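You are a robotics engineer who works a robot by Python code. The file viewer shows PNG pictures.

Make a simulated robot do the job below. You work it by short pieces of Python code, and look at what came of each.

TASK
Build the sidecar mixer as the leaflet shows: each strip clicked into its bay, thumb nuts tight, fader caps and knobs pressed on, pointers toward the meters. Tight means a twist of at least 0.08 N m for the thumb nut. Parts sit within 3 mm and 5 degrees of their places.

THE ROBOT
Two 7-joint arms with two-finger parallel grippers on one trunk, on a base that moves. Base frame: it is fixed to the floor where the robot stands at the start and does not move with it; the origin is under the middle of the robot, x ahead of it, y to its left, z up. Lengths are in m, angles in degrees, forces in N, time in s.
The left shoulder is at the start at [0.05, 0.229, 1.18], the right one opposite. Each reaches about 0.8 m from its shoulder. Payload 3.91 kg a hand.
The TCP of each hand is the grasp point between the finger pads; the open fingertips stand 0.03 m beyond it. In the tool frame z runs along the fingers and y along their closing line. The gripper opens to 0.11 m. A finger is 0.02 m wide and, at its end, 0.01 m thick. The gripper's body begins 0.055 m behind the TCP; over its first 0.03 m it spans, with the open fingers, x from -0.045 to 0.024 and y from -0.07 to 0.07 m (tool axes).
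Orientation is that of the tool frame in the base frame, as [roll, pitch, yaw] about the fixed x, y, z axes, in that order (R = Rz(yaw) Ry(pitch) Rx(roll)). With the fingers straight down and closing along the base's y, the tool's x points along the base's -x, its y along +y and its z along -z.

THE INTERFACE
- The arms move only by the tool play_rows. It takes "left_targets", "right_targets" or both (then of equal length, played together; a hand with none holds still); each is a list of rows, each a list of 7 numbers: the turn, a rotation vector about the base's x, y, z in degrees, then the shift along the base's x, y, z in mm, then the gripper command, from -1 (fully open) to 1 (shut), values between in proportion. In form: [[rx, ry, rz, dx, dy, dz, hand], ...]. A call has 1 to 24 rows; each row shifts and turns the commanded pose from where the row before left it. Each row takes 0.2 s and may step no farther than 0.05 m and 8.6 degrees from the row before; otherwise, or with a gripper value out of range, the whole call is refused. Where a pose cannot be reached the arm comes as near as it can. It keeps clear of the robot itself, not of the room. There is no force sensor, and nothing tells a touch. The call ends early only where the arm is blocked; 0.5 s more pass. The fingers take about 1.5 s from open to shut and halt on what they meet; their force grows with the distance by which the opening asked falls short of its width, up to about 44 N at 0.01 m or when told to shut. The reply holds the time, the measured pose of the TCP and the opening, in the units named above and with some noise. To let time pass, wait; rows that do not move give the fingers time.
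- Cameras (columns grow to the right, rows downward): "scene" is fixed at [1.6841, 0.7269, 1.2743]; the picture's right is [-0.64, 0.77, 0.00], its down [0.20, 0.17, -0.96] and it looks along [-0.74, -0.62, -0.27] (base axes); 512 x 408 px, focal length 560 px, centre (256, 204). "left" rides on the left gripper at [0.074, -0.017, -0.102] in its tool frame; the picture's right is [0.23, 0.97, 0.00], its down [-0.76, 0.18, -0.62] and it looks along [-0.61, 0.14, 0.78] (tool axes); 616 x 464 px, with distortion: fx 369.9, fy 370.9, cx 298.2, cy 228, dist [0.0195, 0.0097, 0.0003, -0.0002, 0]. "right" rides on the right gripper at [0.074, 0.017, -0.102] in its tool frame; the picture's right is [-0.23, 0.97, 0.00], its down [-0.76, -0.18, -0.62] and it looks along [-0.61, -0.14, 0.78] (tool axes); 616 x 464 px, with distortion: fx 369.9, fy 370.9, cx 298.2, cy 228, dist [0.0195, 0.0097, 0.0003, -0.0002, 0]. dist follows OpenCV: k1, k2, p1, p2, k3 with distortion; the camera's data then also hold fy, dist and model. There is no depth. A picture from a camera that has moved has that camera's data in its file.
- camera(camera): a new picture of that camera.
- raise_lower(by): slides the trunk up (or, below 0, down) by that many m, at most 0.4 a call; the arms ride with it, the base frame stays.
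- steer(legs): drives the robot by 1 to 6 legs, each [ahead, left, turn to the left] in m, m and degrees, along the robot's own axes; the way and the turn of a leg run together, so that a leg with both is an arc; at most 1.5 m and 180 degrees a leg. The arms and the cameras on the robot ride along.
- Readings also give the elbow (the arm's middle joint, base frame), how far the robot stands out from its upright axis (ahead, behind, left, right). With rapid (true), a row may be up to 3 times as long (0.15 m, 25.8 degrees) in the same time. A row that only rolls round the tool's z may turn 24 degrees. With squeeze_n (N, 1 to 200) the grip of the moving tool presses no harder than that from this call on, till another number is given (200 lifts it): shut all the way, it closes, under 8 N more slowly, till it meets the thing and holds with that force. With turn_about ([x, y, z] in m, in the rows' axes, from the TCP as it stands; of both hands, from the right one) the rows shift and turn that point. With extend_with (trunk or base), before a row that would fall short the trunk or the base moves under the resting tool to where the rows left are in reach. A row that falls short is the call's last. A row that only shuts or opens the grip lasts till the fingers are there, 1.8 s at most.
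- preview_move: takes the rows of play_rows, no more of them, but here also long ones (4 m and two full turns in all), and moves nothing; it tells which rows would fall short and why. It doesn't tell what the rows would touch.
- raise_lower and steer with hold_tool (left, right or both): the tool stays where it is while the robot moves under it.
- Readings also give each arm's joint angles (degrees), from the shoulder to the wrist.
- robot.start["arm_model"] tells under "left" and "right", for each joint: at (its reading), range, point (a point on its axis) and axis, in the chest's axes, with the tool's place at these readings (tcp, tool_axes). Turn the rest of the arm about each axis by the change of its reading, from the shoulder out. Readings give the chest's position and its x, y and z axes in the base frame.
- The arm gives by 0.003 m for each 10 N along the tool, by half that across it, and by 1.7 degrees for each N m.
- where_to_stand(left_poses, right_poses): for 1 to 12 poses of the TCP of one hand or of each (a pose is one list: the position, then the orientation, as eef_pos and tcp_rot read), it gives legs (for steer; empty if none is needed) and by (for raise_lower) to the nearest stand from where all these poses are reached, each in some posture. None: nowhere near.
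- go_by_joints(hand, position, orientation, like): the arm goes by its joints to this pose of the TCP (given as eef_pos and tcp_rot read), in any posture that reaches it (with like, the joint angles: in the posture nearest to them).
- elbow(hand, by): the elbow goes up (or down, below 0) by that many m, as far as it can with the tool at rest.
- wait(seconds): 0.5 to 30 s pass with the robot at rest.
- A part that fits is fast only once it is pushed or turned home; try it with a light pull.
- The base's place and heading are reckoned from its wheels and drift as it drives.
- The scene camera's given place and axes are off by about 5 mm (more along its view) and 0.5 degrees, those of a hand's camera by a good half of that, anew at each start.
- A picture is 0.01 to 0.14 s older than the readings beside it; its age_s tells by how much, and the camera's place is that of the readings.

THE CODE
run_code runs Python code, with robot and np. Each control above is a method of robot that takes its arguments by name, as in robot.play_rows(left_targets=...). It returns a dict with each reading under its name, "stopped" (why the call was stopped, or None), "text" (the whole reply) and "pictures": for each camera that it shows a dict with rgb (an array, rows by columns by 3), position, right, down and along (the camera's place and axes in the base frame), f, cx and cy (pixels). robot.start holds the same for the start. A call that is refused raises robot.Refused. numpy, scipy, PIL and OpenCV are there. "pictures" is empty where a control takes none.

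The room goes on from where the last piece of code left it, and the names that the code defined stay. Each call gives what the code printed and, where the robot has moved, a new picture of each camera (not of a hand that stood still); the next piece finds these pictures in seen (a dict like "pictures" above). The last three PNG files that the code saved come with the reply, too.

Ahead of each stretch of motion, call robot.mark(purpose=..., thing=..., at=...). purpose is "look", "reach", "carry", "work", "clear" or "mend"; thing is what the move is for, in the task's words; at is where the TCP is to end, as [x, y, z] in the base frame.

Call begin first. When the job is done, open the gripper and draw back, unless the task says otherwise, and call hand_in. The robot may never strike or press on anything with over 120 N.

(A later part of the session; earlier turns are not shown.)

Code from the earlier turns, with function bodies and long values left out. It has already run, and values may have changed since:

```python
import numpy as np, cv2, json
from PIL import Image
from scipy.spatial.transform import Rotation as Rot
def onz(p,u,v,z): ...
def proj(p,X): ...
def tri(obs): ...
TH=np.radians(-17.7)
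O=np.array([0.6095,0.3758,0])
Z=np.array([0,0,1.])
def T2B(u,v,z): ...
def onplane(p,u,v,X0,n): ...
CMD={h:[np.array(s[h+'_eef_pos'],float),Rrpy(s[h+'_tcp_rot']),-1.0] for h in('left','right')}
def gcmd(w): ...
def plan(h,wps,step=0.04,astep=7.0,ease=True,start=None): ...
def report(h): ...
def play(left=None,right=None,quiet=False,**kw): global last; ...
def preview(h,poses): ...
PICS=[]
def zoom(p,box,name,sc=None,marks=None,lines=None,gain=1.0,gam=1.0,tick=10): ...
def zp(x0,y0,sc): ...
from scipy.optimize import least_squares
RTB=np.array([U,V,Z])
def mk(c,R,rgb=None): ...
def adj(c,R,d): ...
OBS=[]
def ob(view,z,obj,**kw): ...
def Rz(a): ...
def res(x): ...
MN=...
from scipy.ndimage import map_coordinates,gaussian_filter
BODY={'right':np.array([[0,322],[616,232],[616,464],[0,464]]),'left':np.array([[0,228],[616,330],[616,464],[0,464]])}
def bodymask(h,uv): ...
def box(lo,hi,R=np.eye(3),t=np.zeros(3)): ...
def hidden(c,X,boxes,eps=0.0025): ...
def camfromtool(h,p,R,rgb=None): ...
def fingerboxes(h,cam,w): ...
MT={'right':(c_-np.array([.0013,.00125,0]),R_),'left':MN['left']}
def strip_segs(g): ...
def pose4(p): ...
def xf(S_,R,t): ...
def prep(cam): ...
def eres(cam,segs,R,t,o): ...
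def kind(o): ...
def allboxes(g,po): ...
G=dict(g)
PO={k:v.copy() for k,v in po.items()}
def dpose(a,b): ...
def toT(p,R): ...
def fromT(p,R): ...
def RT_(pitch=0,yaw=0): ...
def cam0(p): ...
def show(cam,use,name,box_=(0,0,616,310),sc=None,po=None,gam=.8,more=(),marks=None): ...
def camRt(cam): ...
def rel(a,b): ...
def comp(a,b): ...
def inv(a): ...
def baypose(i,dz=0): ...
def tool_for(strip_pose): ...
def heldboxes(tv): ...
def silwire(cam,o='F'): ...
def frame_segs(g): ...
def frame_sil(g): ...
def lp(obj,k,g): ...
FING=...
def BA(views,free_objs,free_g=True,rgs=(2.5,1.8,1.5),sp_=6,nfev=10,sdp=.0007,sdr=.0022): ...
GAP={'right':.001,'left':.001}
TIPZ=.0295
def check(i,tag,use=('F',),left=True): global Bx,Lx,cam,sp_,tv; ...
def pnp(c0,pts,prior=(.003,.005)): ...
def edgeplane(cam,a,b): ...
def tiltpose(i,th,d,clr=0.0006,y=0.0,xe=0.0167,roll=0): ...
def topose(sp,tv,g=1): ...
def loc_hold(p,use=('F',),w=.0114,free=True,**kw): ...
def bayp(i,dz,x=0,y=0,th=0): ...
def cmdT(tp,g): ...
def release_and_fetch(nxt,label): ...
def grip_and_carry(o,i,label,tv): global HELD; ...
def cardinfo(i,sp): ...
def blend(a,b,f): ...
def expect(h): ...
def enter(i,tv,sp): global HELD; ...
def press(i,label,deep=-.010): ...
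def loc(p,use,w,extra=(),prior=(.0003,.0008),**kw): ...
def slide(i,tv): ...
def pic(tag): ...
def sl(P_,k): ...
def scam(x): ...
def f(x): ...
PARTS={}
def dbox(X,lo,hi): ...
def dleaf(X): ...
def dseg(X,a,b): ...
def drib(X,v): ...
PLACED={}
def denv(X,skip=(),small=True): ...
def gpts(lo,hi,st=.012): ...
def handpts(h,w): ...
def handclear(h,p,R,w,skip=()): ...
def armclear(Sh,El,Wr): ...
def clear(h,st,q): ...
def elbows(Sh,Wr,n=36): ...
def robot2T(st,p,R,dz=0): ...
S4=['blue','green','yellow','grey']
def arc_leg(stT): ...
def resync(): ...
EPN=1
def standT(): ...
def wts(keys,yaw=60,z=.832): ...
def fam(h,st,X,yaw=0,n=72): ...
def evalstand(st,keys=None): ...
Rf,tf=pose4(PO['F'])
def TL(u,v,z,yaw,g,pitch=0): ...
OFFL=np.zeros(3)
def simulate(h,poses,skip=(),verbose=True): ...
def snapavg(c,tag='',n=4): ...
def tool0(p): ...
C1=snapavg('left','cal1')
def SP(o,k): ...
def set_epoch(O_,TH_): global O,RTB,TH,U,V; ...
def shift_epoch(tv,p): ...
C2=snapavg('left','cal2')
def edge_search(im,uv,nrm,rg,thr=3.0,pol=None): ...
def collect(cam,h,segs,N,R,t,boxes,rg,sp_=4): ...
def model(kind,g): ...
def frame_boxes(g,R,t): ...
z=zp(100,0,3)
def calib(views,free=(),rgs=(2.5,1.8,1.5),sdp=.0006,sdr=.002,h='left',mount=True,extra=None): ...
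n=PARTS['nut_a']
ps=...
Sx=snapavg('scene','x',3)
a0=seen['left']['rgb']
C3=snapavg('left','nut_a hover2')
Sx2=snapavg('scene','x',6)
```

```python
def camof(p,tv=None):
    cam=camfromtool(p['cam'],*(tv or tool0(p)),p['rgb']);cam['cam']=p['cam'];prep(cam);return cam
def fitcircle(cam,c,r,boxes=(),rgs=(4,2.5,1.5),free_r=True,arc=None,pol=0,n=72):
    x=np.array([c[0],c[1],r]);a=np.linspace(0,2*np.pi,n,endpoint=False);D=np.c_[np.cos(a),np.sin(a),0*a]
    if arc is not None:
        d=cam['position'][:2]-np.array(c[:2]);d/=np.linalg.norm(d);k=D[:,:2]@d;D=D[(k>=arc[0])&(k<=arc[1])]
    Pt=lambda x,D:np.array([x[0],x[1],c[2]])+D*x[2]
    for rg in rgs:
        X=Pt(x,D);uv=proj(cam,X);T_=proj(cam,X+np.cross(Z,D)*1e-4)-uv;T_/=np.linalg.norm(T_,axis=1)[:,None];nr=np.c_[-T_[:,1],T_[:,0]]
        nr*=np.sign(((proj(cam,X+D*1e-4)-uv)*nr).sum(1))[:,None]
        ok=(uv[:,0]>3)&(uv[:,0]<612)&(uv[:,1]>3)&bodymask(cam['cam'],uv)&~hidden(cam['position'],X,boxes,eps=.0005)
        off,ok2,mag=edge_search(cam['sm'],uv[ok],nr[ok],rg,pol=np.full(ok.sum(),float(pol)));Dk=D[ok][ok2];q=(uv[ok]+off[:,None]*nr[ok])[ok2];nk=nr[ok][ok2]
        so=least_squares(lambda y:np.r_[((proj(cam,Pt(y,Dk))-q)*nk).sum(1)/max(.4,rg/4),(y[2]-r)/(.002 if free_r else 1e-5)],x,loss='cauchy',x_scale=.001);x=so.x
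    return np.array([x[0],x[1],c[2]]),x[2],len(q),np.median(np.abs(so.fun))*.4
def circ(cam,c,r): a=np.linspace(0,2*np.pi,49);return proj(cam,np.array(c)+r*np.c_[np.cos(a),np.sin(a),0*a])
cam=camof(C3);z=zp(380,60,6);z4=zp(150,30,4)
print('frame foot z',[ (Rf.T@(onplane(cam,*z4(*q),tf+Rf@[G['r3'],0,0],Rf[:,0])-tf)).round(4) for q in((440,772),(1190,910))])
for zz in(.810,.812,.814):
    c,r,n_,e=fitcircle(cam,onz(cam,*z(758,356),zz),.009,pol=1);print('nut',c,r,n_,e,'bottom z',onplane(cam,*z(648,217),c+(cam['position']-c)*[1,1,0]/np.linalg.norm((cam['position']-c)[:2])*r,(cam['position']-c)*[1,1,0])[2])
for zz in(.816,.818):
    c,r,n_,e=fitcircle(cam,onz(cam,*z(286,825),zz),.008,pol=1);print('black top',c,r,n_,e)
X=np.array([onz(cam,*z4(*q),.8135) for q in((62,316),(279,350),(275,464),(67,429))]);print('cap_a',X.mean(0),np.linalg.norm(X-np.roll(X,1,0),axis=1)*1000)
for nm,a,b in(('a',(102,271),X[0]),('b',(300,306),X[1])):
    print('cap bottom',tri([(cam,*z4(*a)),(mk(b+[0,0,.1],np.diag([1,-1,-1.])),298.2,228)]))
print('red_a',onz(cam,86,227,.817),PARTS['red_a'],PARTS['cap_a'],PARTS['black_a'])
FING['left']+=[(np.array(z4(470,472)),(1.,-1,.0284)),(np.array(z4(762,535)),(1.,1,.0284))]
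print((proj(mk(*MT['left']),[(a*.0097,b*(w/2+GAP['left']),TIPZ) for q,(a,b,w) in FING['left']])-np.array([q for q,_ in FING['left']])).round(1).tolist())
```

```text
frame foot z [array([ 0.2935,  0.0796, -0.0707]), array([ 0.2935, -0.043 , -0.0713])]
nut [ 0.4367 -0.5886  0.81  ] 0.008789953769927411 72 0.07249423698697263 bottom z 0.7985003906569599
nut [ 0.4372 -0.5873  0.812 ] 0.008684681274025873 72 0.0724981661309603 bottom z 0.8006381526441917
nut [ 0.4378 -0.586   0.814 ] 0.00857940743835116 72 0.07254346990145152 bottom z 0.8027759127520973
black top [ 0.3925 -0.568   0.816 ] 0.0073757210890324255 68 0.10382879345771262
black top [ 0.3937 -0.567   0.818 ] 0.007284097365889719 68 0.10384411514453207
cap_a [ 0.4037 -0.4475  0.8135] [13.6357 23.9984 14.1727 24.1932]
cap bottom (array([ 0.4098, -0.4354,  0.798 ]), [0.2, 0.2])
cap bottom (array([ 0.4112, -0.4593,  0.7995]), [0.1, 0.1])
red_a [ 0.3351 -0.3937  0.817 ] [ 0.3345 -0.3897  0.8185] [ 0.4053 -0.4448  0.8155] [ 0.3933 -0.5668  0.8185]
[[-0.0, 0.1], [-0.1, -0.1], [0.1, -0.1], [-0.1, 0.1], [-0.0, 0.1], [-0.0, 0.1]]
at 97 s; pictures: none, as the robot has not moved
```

```python
ZT={'bla':.8175,'red':.8175,'nut':.8118,'cap':.8142}
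for k in PARTS: PARTS[k][2]=ZT[k[:3]]
PARTS['nut_a'][:2]=[.4372,-.5874];PARTS['black_a'][:2]=[.3934,-.5672];PARTS['cap_a'][:2]=[.404,-.4474];PARTS['red_a'][:2]=[.335,-.3925]
n=PARTS['nut_b'];g_=gcmd(.030)
ps=plan('left',[TL(.42,-.46,0.885,180,g_),TL(n[0]-.003,n[1]-.03,0.885,180,g_),TL(n[0],n[1],0.868,180,g_)],step=.035)
o=simulate('left',ps,skip=('nut_b',));preview('left',ps)
for r in o: print(r)
o=simulate('left',ps+[TL(n[0],n[1],.832,180,g_)],skip=('nut_b',))
```

```text
sim: arm 66 fingers (33, 'cap_a') body (16, 'uv') joint margin 49 ok True end [61, 72, -98, 59, -79, 56, 35] [ 0.234 -0.141  1.224]
every row is in reach
(0, True, 66, (33, 'cap_a'), (21, 'bridge'), 49, [70, 48, -98, 53, -87, 63, 56], array([ 0.246, -0.269,  1.202]))
(1, True, 75, (41, 'cap_a'), (17, 'uv'), 49, [70, 53, -98, 56, -87, 63, 54], array([ 0.249, -0.243,  1.209]))
(2, True, 78, (41, 'cap_a'), (16, 'uv'), 49, [69, 58, -98, 59, -87, 62, 52], array([ 0.249, -0.218,  1.214]))
(3, True, 77, (41, 'cap_b'), (37, 'uv'), 49, [68, 62, -98, 61, -86, 61, 50], array([ 0.247, -0.195,  1.218]))
(4, True, 83, (41, 'cap_b'), (66, 'uv'), 49, [67, 66, -98, 62, -85, 60, 46], array([ 0.243, -0.174,  1.223]))
(5, True, 85, (44, 'cap_b'), (87, 'uv'), 49, [66, 69, -98, 62, -83, 59, 42], array([ 0.239, -0.156,  1.227]))
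(6, True, 82, (45, 'red_b'), (82, 'bench'), 49, [63, 71, -98, 61, -80, 57, 38], array([ 0.235, -0.144,  1.227]))
(7, True, 78, (42, 'red_b'), (75, 'bench'), 49, [61, 72, -98, 59, -79, 56, 35], array([ 0.234, -0.141,  1.224]))
sim: arm 57 fingers (33, 'cap_a') body (16, 'uv') joint margin 49 ok True end [57, 67, -98, 52, -75, 52, 31] [ 0.235 -0.16   1.203]
at 97 s; pictures: scene
```

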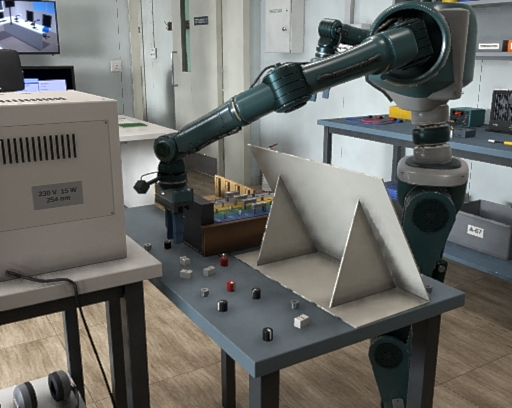

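```python
ps=plan('left',[TL(.405,-.46,0.885,180,g_),TL(.41,-.38,0.885,180,g_),TL(n[0]-.003,n[1]-.025,0.882,180,g_),TL(n[0],n[1],0.866,180,g_)],step=.035)
simulate('left',ps,skip=('nut_b',))
robot.mark(purpose='reach',thing='thumb nut',at=list(T2B(n[0],n[1],.832)))
play(left=ps)
C4=snapavg('left','nut_b hover');cam=camof(C4)
uv=proj(cam,n)[0];print(uv)
zoom(C4,(100,40,500,310),'a.png',sc=3,gam=.8,marks=proj(cam,list(PARTS.values())))
```

```text
sim: arm 66 fingers (34, 'cap_a') body (15, 'bridge') joint margin 48 ok True end [62, 71, -98, 59, -78, 55, 35] [ 0.234 -0.143  1.224]
left t 99.0 pos [ 0.9497 -0.0339  0.8677] T [ 0.4476 -0.269   0.867 ] err mm [-1.7  0.4  1. ] deg [-0.07 -0.19  0.06] open 0.0302 q [60.2, 71.9, -96.2, 59.4, -79.3, 55.5, 35.4] elbowT [ 0.229 -0.142  1.223] stop None
[299.0873 145.3275]
at 99 s; pictures: scene, left, a.png
```

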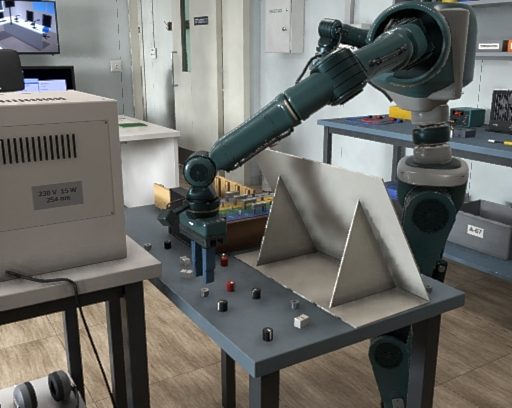

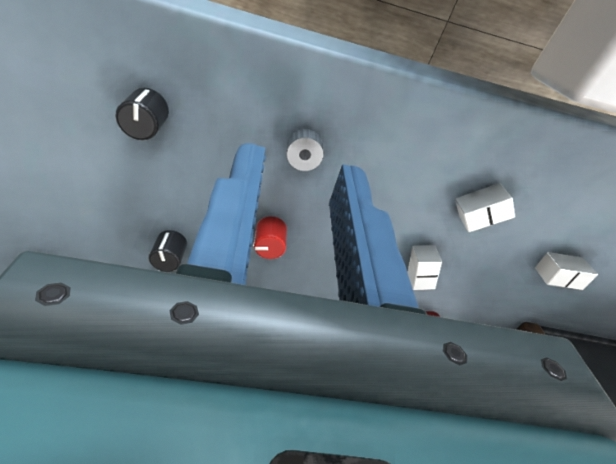

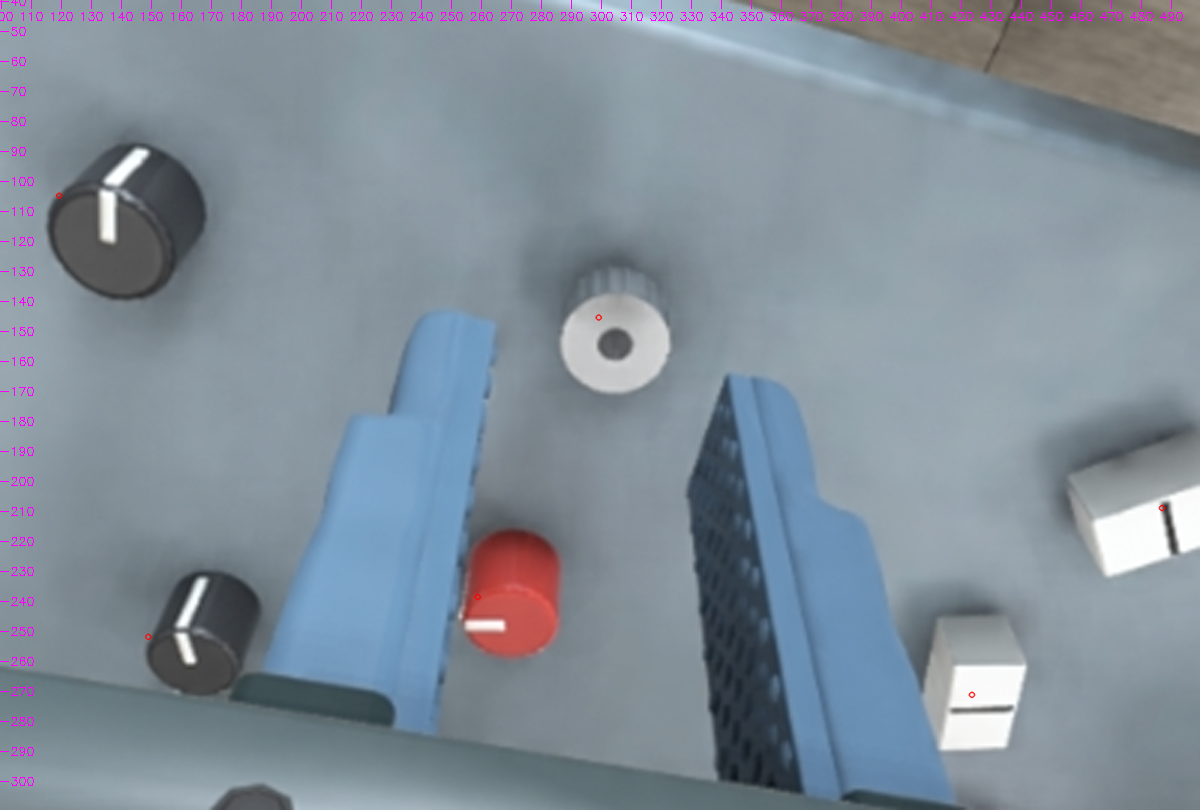

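```python
z=zp(100,40,3)
def pointer(cam,c,guess=None):
    """direction of the white line on a knob's top (degrees, T frame), from its rectified top"""
    res=.0001;a=np.arange(-.0085,.0085,res);X,Y=np.meshgrid(a,a,indexing='ij');uv=proj(cam,np.c_[X.ravel()+c[0],Y.ravel()+c[1],np.full(X.size,c[2])]).astype(np.float32).reshape(*X.shape,2)
    im=cv2.remap(cam['rgb'],uv[...,0],uv[...,1],cv2.INTER_CUBIC).astype(float);w=im.min(2);Rr_=np.hypot(X,Y);k=(Rr_<.0068)
    bg=np.median(w[k]);hi=np.percentile(w[k],99);W_=np.clip((w-bg)/(hi-bg)-.25,0,1)*k*(Rr_>.001)
    ang=np.arctan2((W_*Y).sum(),(W_*X).sum());near=np.abs(-np.sin(ang)*X+np.cos(ang)*Y)<.002;W_=W_*near
    ang=np.arctan2((W_*Y).sum(),(W_*X).sum())
    al=np.cos(ang)*X+np.sin(ang)*Y;la=-np.sin(ang)*X+np.cos(ang)*Y;kk=(al>.0016)&(al<.0062)&near;Wk=W_*kk
    ma,ml=(Wk*al).sum()/Wk.sum(),(Wk*la).sum()/Wk.sum();sl_=(Wk*(al-ma)*(la-ml)).sum()/(Wk*(al-ma)**2).sum()
    return np.degrees(ang),np.degrees(ang+np.arctan(sl_))
PTR={}
for k,q in(('black_c',(112,243)),('red_b',(511,624)),('black_b',(194,665))):
    c,r,n_,e=fitcircle(cam,onz(cam,*z(*q),.8175),.0073,boxes=fingerboxes('left',cam,.032));PTR[k]=pointer(cam,c);PARTS[k][:2]=c[:2];print(k,c,r,n_,e,PTR[k])
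c,r,n_,e=fitcircle(cam,onz(cam,*z(615,344),.8118),.0087,pol=1);c2=fitcircle(cam,c,.0026,pol=-1,rgs=(2,1.5));print(c,r,n_,e,c2)
def te_of(p,f=.6): return blend((p['cmdT'][0]+OFFL,p['cmdT'][1]),tool0(p),f)
def go_rel(target,te,g):
    pc,Rc=toT(*CMD['left'][:2]);pb,Rb=fromT(pc+target[0]-te[0],target[1]@te[1].T@Rc);return (pb,Rb,g)
# the part is measured against the reading, so only the hand's own scatter is left
def descend_grip(p,c,yaw,ztcp,gopen,force,name):
    tv=tool0(p);te=te_of(p,.75);tgt=(np.r_[c[:2],ztcp],RT_(0,yaw))
    a=go_rel(tgt,(te[0],p['cmdT'][1]),gopen);h=CMD['left'][0][2]-a[0][2]
    ps=plan('left',[(a[0]+[0,0,h*.55],a[1],gopen),a],step=.011,ease=False);simulate('left',ps,skip=(name,))
    play(left=ps+[(a[0],a[1],1.0)],squeeze_n=force)
descend_grip(C4,c,180,.8333,gcmd(.028),20,'nut_b')
C5=snapavg('left','nut_b gripped');zoom(C5,(220,110,400,270),'a.png',sc=7,gam=.9)
```

```text
black_c [ 0.4457 -0.1965  0.8175] 0.007682233587703114 70 0.21682561060918626 (np.float64(-3.3805115582893612), np.float64(-2.139160994752201))
red_b [ 0.3893 -0.2663  0.8175] 0.008795847527315128 71 0.08564473177862708 (np.float64(117.028315086738), np.float64(103.63089160497074))
black_b [ 0.3646 -0.2056  0.8175] 0.004850104938441234 24 0.28433420366049145 (np.float64(-37.47630009542291), np.float64(1.7487693306255654))
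[ 0.4455 -0.2725  0.8118] 0.008612813002262661 72 0.049055169656638656 (array([ 0.4455, -0.2725,  0.8118]), np.float64(0.002792394511864502), 72, np.float64(0.03256055585761764))
sim: arm 57 fingers (34, 'black_c') body (47, 'bench') joint margin 51 ok True end [56, 67, -96, 53, -76, 52, 33] [ 0.234 -0.159  1.202]
left t 101.3 pos [ 0.9461 -0.0357  0.8336] T [ 0.4448 -0.2719  0.8329] err mm [-1.7  1.1  0.4] deg [-0.13 -0.06  0.06] open 0.0164 q [55.9, 67.5, -96.1, 54.0, -76.7, 52.0, 33.3] elbowT [ 0.232 -0.155  1.203] stop None
at 101 s; pictures: scene, left, a.png
```

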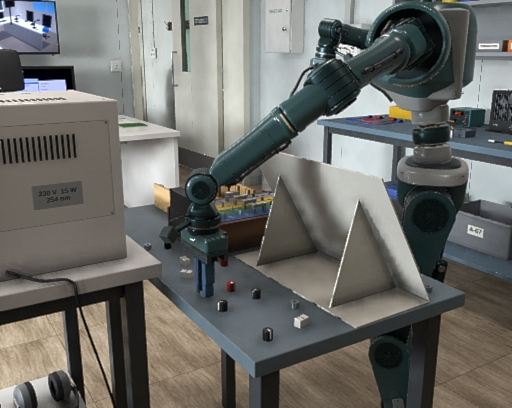

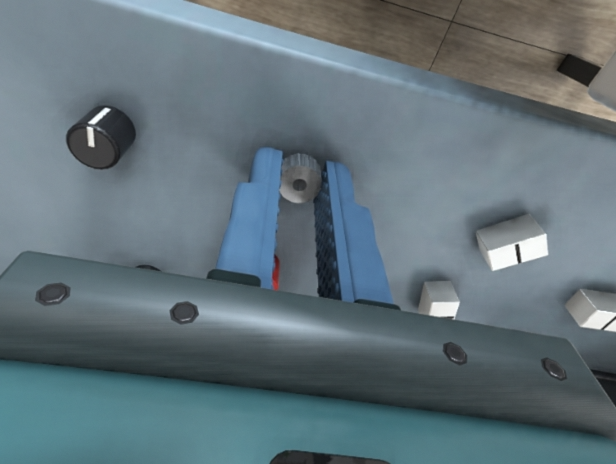

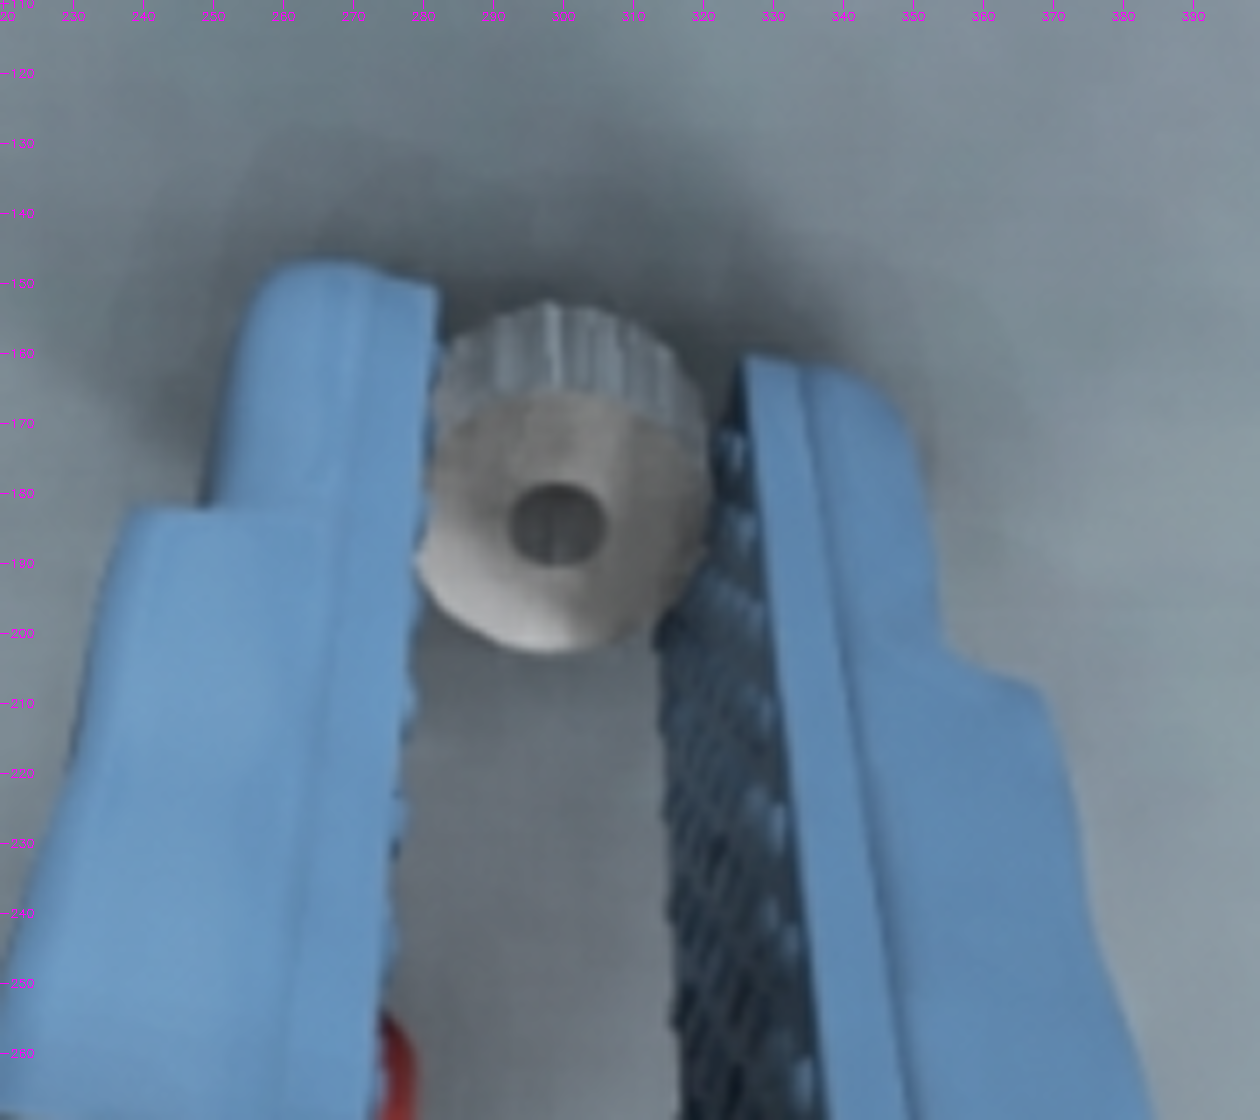

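```python
def toolcam(p):
    cam=mk(*MT[p['cam']],p['rgb']);cam['cam']=p['cam'];prep(cam);return cam
def tfing(w): return [box([-.0098,w/2+.0002,-.06],[.0098,w/2+.015,.03]),box([-.0098,-w/2-.015,-.06],[.0098,-w/2-.0002,.03])]
def nut_in_hand(p,zt,guess=(0,0)):
    tc=toolcam(p);c,r,n_,e=fitcircle(tc,np.r_[guess,zt],.0028,boxes=tfing(p['w']),rgs=(5,3,1.5),pol=-1,n=48)
    c2,r2,n2,e2=fitcircle(tc,c,.0086,boxes=tfing(p['w']),rgs=(2,1.5),pol=0);print('nut in hand',(c*1000).round(2),'r %.2f'%(r*1000),n_,'rim',(c2*1000).round(2),'r %.2f'%(r2*1000));return c
NIH=nut_in_hand(C5,C5['measT'][0][2]-.8118)
def stud(i): Rf,tf=pose4(PO['F']);return tf+Rf@np.array([0,(2.5-i)*G['pitch'],G['sz']])
NH=.012
def tool_over(X,inh,yaw,bottom,gap):
    """tool pose that puts the held part's axis over X with its lower face gap above it"""
    R=RT_(0,yaw);return np.array(X)+[0,0,gap]-R@np.array([inh[0],inh[1],bottom]),R
hv=tool_over(stud(1),NIH,203,NIH[2]+NH,.006);print(hv[0])
p0,R0,_=CMD['left']
ps=plan('left',[(p0+[0,0,.03],R0,1),TL(.43,-.30,.90,180,1),TL(.385,-.47,.98,184,1),TL(.30,-.545,.99,190,1),TL(.12,-.53,.965,200,1),TL(*(hv[0]+[.008,-.003,.016]),203,1),TL(*hv[0],203,1)],step=.04)
o=simulate('left',[(p,R,gcmd(.018)) for p,R,g in ps],skip=('nut_b',));preview('left',ps);print(len(ps))
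```

```text
nut in hand [ 1.07 -0.04 21.14] r 2.81 48 rim [ 1.05 -0.07 21.14] r 8.58
[ 0.051  -0.4914  0.9242]
sim: arm 68 fingers (29, 'bridge') body (44, 'leaflet') joint margin 14 ok True end [68, 47, -102, 126, -120, 77, 158] [ 0.243 -0.274  1.192]
every row is in reach
18
at 101 s; pictures: scene
```

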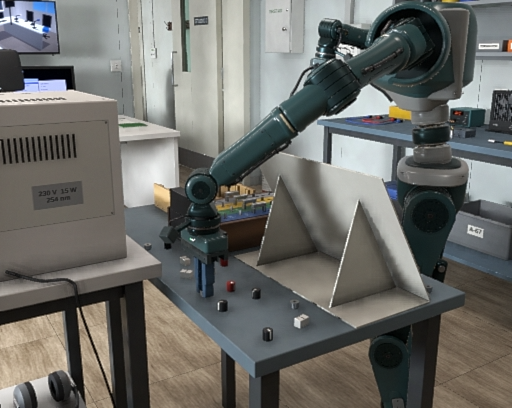

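```python
robot.mark(purpose='carry',thing='thumb nut',at=list(T2B(*(hv[0]-[0,0,.008]))))
play(left=ps);del PARTS['nut_b']
def heldbox(p,inh,r,h): t,R=tool0(p);return [box([inh[0]-r,inh[1]-r,inh[2]-.001],[inh[0]+r,inh[1]+r,inh[2]+h+.001],R,t)]
def placedboxes(skip=()): return [box(v+[-.0095,-.0095,-.02] if k[:3]!='cap' else v+[-.013,-.008,-.02],v+([.0095,.0095,.001] if k[:3]!='cap' else [.013,.008,.001])) for k,v in PLACED.items() if k not in skip]
def look_frame(tag,inh=None,r=.0095,h=.012,box_=(100,40,500,310),prior=(.0008,.001),rgs=(5,3,1.5),marks=None,more=()):
    p=snapavg('left',tag);p['occ']=(heldbox(p,inh,r,h) if inh is not None else [])+placedboxes()
    cam,tv=loc(p,['F']+S4,p['w'],extra=p['occ'],prior=prior,rgs=rgs);print('  vis-cmd',dpose(tv,p['cmdT']))
    show(cam,['F']+S4,'a.png',box_,None,marks=None if marks is None else proj(cam,marks),more=more);return p,cam,tv
D1,cam,tv=look_frame('nut1 hover',NIH,marks=[stud(i) for i in(1,2,3,4)])
NIH=nut_in_hand(D1,NIH[2],NIH[:2]);b=tv[0]+tv[1]@(NIH+[0,0,NH]);print('nut bottom - stud top',(b-stud(1))*1000)
```

```text
left t 105.5 pos [ 0.5006 -0.1128  0.9275] T [ 0.0493 -0.4909  0.9268] err mm [-1.4  1.   2.6] deg [ 0.11 -0.19 -0.34] open 0.0162 q [69.0, 46.3, -103.7, 125.6, -119.3, 76.4, 158.0] elbowT [ 0.243 -0.275  1.198] stop None
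locate n 486 med px 0.20 corr [ 2.53  0.52 -1.55] [ 0.19  0.49 -0.2 ] sd mm [0.32 0.38 0.22]
  vis-meas [ 1.47  1.08 -1.15  0.19  0.49 -0.2 ]
  vis-cmd [-0.2   1.6   1.46  0.36  0.34 -0.54]
nut in hand [ 1.1  -0.03 21.14] r 2.78 48 rim [ 1.07 -0.07 21.14] r 8.62
nut bottom - stud top [-0.3625  1.8085  7.4534]
at 106 s; pictures: scene, left, a.png
```

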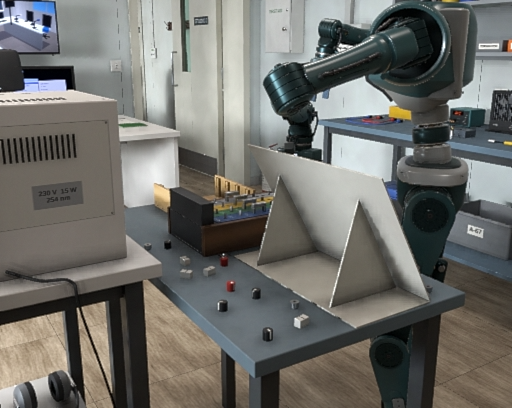

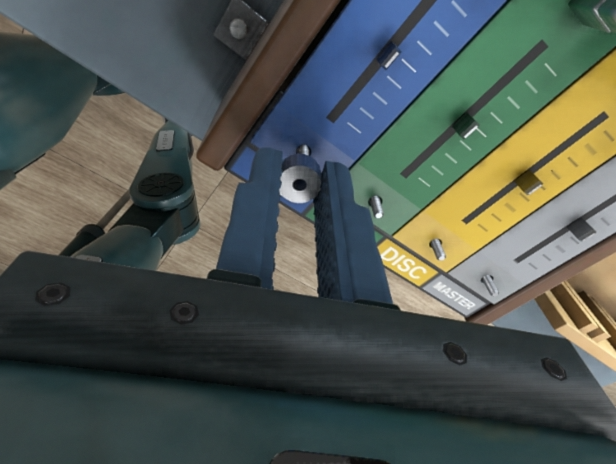

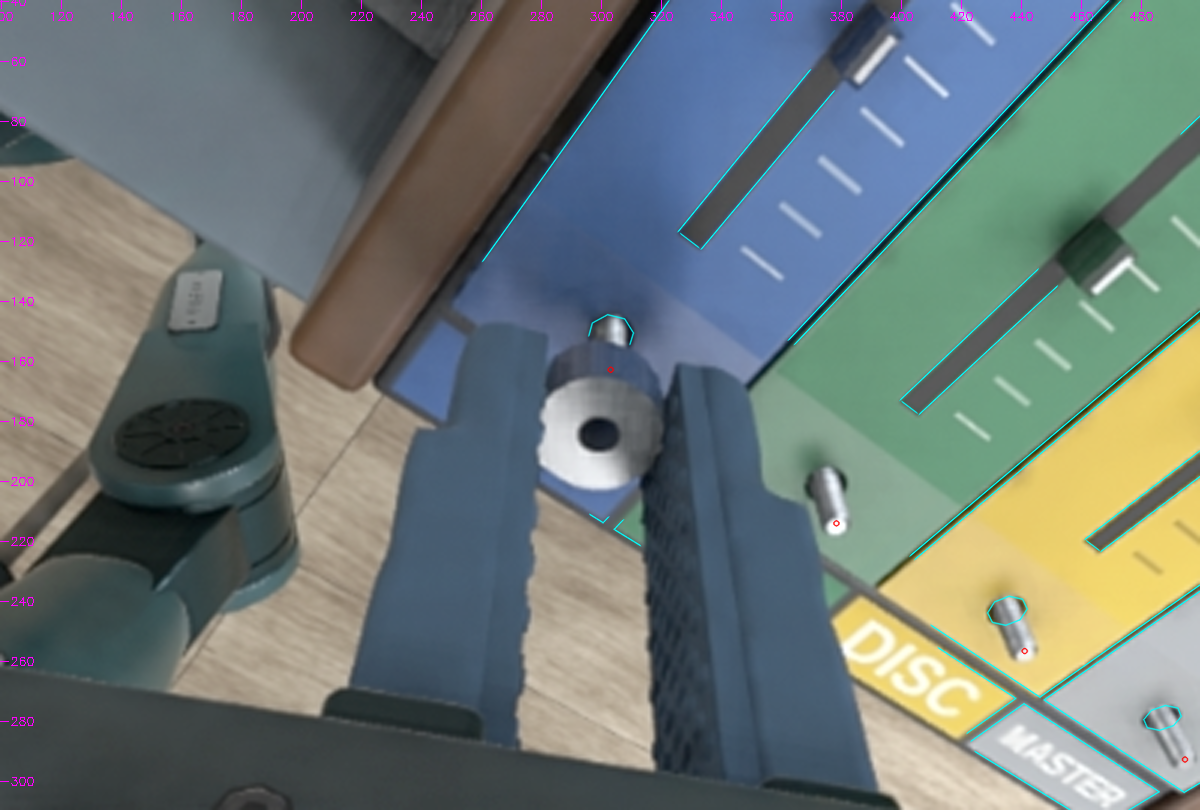

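```python
def te_vis(p,tv,f=.8): return blend((p['cmdT'][0]+OFFL,p['cmdT'][1]),(tv[0],p['cmdT'][1]),f)
def move_part(dxyz_list,g=1.0,**kw):
    p0,R0,_=CMD['left'];play(left=[(p0+RTB.T@np.array(d),R0,g) for d in dxyz_list],**kw)
e=b-stud(1);c=-e*[.85,.85,1]
move_part([c*[1,1,0]+[0,0,-.003],c*[1,1,0]+[0,0,-.006],c+[0,0,-.0005],c+[0,0,-.002]])
D2,cam,tv=look_frame('nut1 touch',NIH,box_=(200,90,420,270),marks=[stud(i) for i in(1,2,3,4)])
NIH=nut_in_hand(D2,NIH[2],NIH[:2]);b=tv[0]+tv[1]@(NIH+[0,0,NH]);print('nut bottom - stud top',(b-stud(1))*1000)
```

```text
left t 106.6 pos [ 0.5008 -0.116   0.9167] T [ 0.0505 -0.4938  0.916 ] err mm [-1.  -0.6  1.3] deg [ 0.41 -0.17  0.16] open 0.0162 q [67.9, 45.4, -103.9, 123.8, -119.9, 75.7, 158.0] elbowT [ 0.241 -0.28   1.19 ] stop None
locate n 473 med px 0.21 corr [0.64 0.9  0.18] [0.29 0.23 0.  ] sd mm [0.19 0.13 0.16]
  vis-meas [0.22 1.43 0.2  0.29 0.23 0.  ]
  vis-cmd [-0.52  0.53  1.46  0.73  0.2   0.16]
nut in hand [ 1.11 -0.05 21.14] r 2.78 48 rim [ 1.08 -0.07 21.14] r 8.63
nut bottom - stud top [-0.2864 -0.556  -1.9842]
at 107 s; pictures: scene, left, a.png
```

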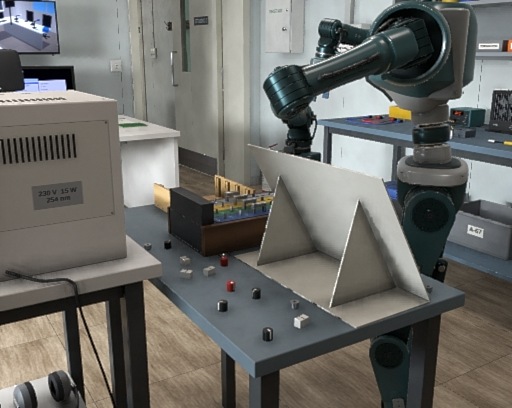

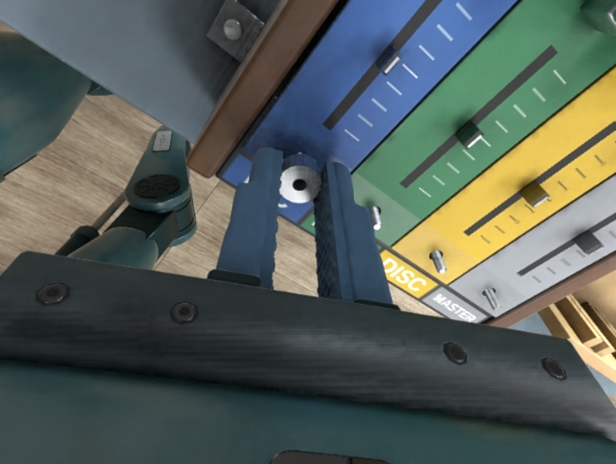

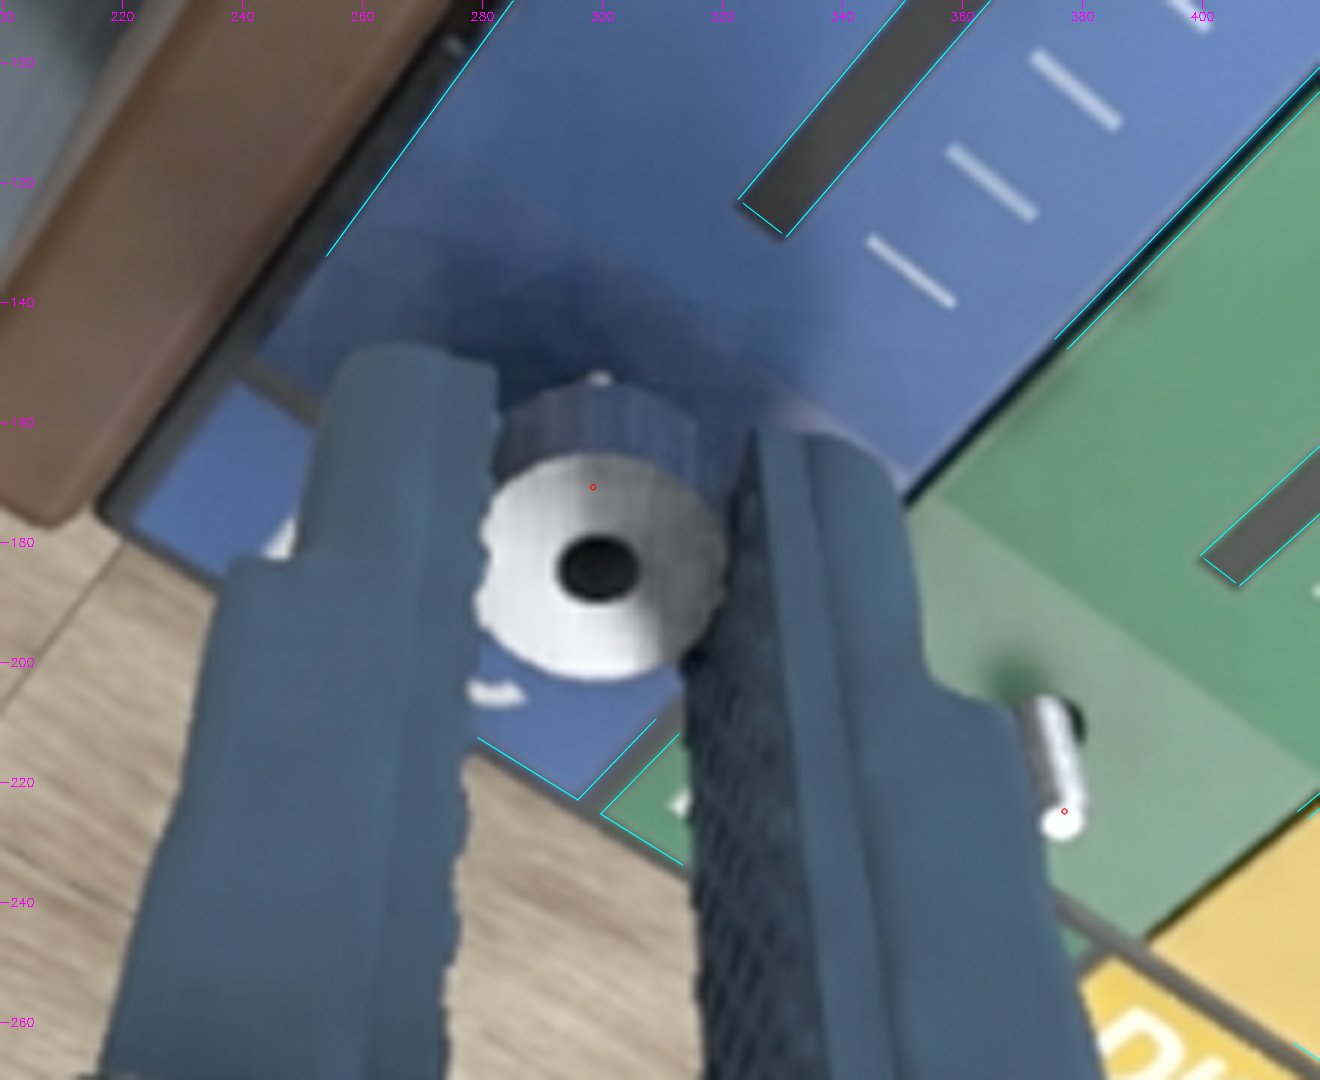

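```python
import inspect
print(G, OFFL)
p=snapavg('left','n1_0')
zoom(p,(150,120,450,360),'a.png',gam=.7)
s=snapavg('scene','s_n1');Image.fromarray(cv2.resize(s['rgb'],None,fx=2,fy=2,interpolation=cv2.INTER_CUBIC)).save('b.png')
```

```text
{'xn': np.float64(-0.01092147008059746), 'xf': np.float64(0.24959712399398443), 'w': np.float64(0.022412141365223445), 's0': np.float64(0.019042472099812458), 's1': np.float64(0.09105655016068004), 'h0': np.float64(0.10298838591865363), 'h1': np.float64(0.1401428102949668), 'hw': np.float64(0.005182731055512921), 'hz': np.float64(0.023981626836509645), 't1': np.float64(0.17416514718015316), 't2': np.float64(0.2168722635131399), 'tz': np.float64(0.013431777037860422), 'lv': np.float64(0.05258804624981589), 'lz': np.float64(0.011794682024608033), 'pitch': np.float64(0.046082036641517485), 'sz': np.float64(0.013665883831986726), 'l0': np.float64(-0.030827028073390043), 'l1': np.float64(-0.015378137039641405), 'lw': np.float64(0.021810640734561633), 'r0': np.float64(0.014177395196754058), 'r1': np.float64(0.22148484856563896), 'r2': np.float64(0.2602117828050249), 'W': np.float64(0.09307702949974107), 'g0': np.float64(0.02486920105096091), 'gy': np.float64(0.005683736767211048), 'gz': np.float64(-0.0023524201010517195), 'g1': np.float64(0.21707382661018557), 'gbx': np.float64(0.21242899765800816), 'gbz': np.float64(-0.06703837430868881), 'vo': np.float64(0.07634627654394435), 'vi': np.float64(0.006591118348212724), 'vz': np.float64(0.007825925843708552), 'sw': np.float64(0.002196314648439903), 'hp': np.float64(0.10231500214246245), 'hr': np.float64(0.0035486161675193713), 'vt': np.float64(0.047263854668316146), 'c0': np.float64(-0.032586554168428566), 'cz': np.float64(0.0037370552285424766), 'ci': np.float64(0.09509915899430507), 'co': np.float64(0.107145563115489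), 'bz': np.float64(-0.06371251482963801), 'b0': np.float64(0.0519931115388442), 'b1': np.float64(0.1770933741340561), 'kw': np.float64(0.005399850050340554), 'k0': np.float64(0.06995189821497469), 'k1': np.float64(0.15984398719876922), 'kz': np.float64(-0.05487086895324026), 'gw': np.float64(0.007183114466286472), 'ks': np.float64(0.001755264713354133), 'vx': np.float64(0.25887087821262794), 'bt': np.float64(0.051432521325333484), 'r3': np.float64(0.2935001411954797)} [0. 0. 0.]
at 107 s; pictures: a.png, b.png
```

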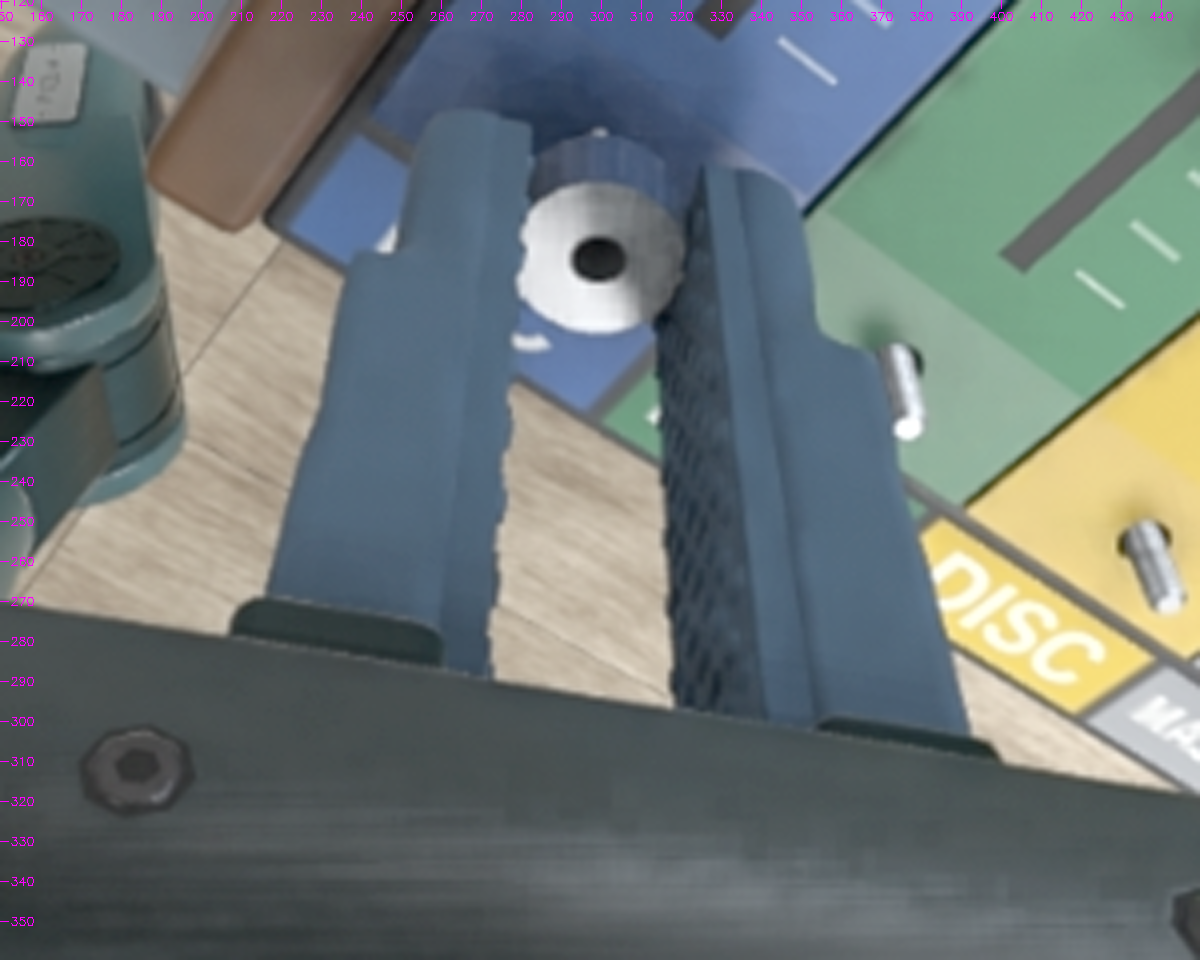

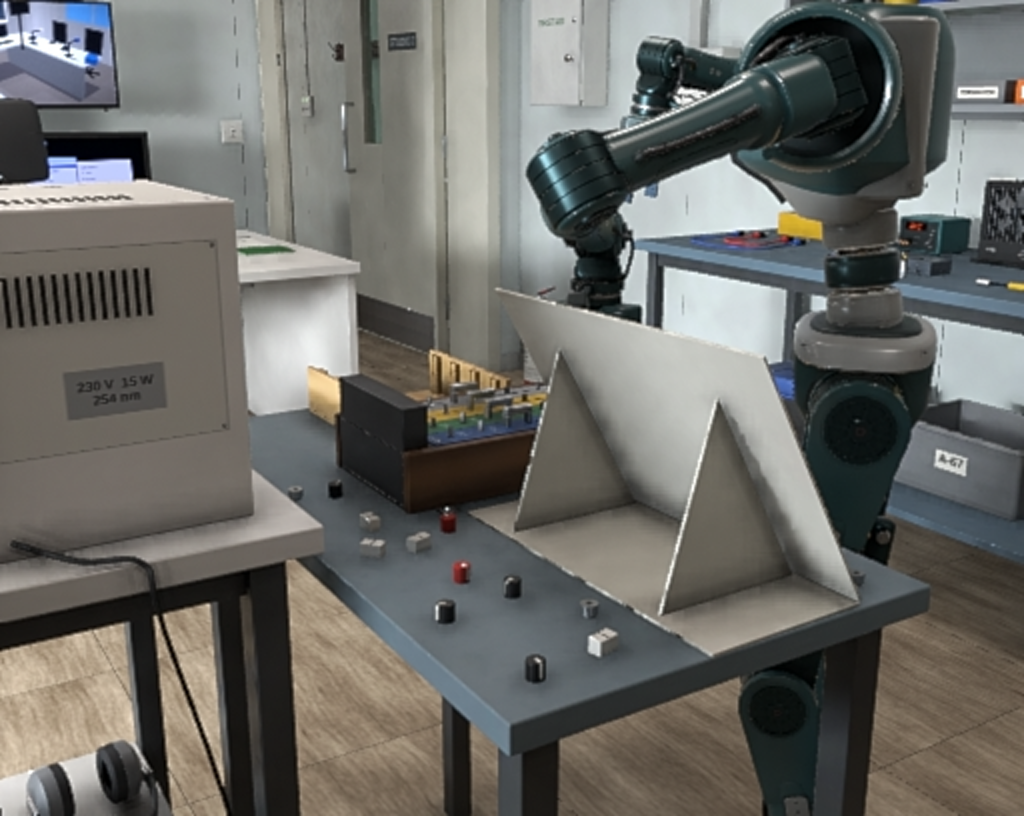

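```python
print([(p['tag'],p['cam']) for p in PICS])
import os
print(os.listdir('.'))
print(stud(1),PO)
p,cam,tv=look_frame('n1_0',NIH,box_=(150,60,500,310))
print(tv[0], tv[0]+tv[1]@np.array([NIH[0],NIH[1],NIH[2]+NH])-stud(1))
```

```text
[('leaflet', 'left'), ('frame1', 'right'), ('frame1b', 'right'), ('mid', 'right'), ('blue', 'right'), ('blue pre', 'right'), ('blue gripped', 'right'), ('blue hover', 'right'), ('watch', 'left'), ('blue mouth', 'right'), ('watch', 'left'), ('blue low', 'right'), ('watch', 'left'), ('tilt', 'scene'), ('relieved', 'right'), ('watch', 'left'), ('blue tilt4', 'right'), ('watch', 'left'), ('blue level', 'right'), ('watch', 'left'), ('blue 17', 'right'), ('watch', 'left'), ('blue 5', 'right'), ('watch', 'left'), ('blue pressed', 'right'), ('watch', 'left'), ('blue pressed2', 'right'), ('blue pull', 'right'), ('watch', 'left'), ('green open', 'right'), ('green hover', 'right'), ('watch', 'left'), ('green in', 'right'), ('watch', 'left'), ('green 4', 'right'), ('green seated', 'right'), ('watch', 'left'), ('yellow open', 'right'), ('yellow hover', 'right'), ('watch', 'left'), ('yellow in', 'right'), ('watch', 'left'), ('low', 'right'), ('yellow seated', 'right'), ('watch', 'left'), ('grey open', 'right'), ('grey hover', 'right'), ('watch', 'left'), ('grey in', 'right'), ('low', 'right'), ('grey seated', 'right'), ('parts', 'scene'), ('all strips', 'right'), ('legs', 'scene'), ('uv', 'left'), ('stand', 'scene'), ('cal1', 'left'), ('cal2', 'left'), ('nut_a hover', 'left'), ('x', 'scene'), ('nut_a hover2', 'left'), ('x', 'scene'), ('nut_b hover', 'left'), ('nut_b gripped', 'left'), ('nut1 hover', 'left'), ('nut1 touch', 'left'), ('n1_0', 'left'), ('s_n1', 'scene')]
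['now.json', '.link', '.new', 'a.png', '.mark', 'c.png', '.shown', 'printed.txt', 'pics', 'b.png']
[ 0.0519 -0.491   0.8851] {'F': array([ 0.0506, -0.5601,  0.8714, -0.02  ]), 'blue': array([ 0.0519, -0.491 ,  0.8742, -0.02  ]), 'green': array([ 0.051 , -0.537 ,  0.8742, -0.02  ]), 'yellow': array([ 0.0501, -0.5831,  0.8742, -0.02  ]), 'grey': array([ 0.0492, -0.6292,  0.8742, -0.02  ])}
locate n 473 med px 0.21 corr [0.64 0.9  0.18] [0.29 0.23 0.  ] sd mm [0.19 0.13 0.16]
  vis-meas [0.22 1.43 0.21 0.29 0.23 0.  ]
  vis-cmd [-0.52  0.53  1.47  0.74  0.2   0.16]
[ 0.0508 -0.4924  0.9162] [-0.0003 -0.0006 -0.002 ]
at 107 s; pictures: a.png
```

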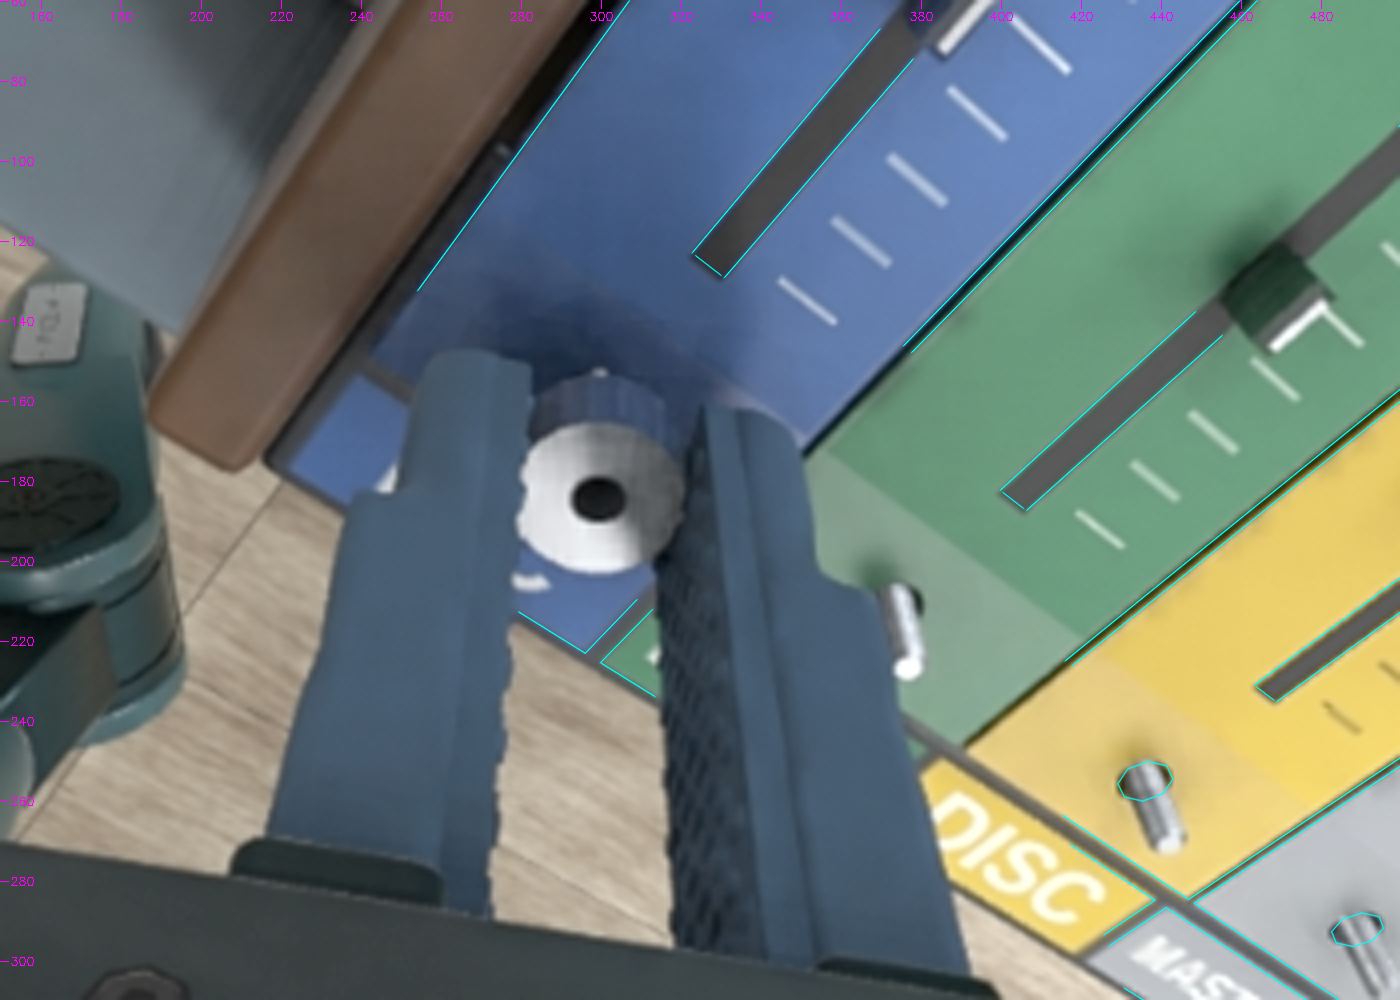

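```python
p=pic('leaflet');Image.fromarray(cv2.resize(p['rgb'],None,fx=2.4,fy=2.4,interpolation=cv2.INTER_CUBIC)).save('a.png')
print(os.listdir('pics')[:20])
```

```text
['147_right.json', '222_right.json', '136_right.png', '001_scene.png', '221_right.png', '312_left.png', '090_right.png', '321_scene.png', '336_scene.png', '371_left.png', '162_left.png', '403_right.json', '142_left.json', '229_right.json', '233_left.json', '083_left.json', '327_right.json', '373_right.json', '078_right.png', '385_left.json']
at 107 s; pictures: a.png
```

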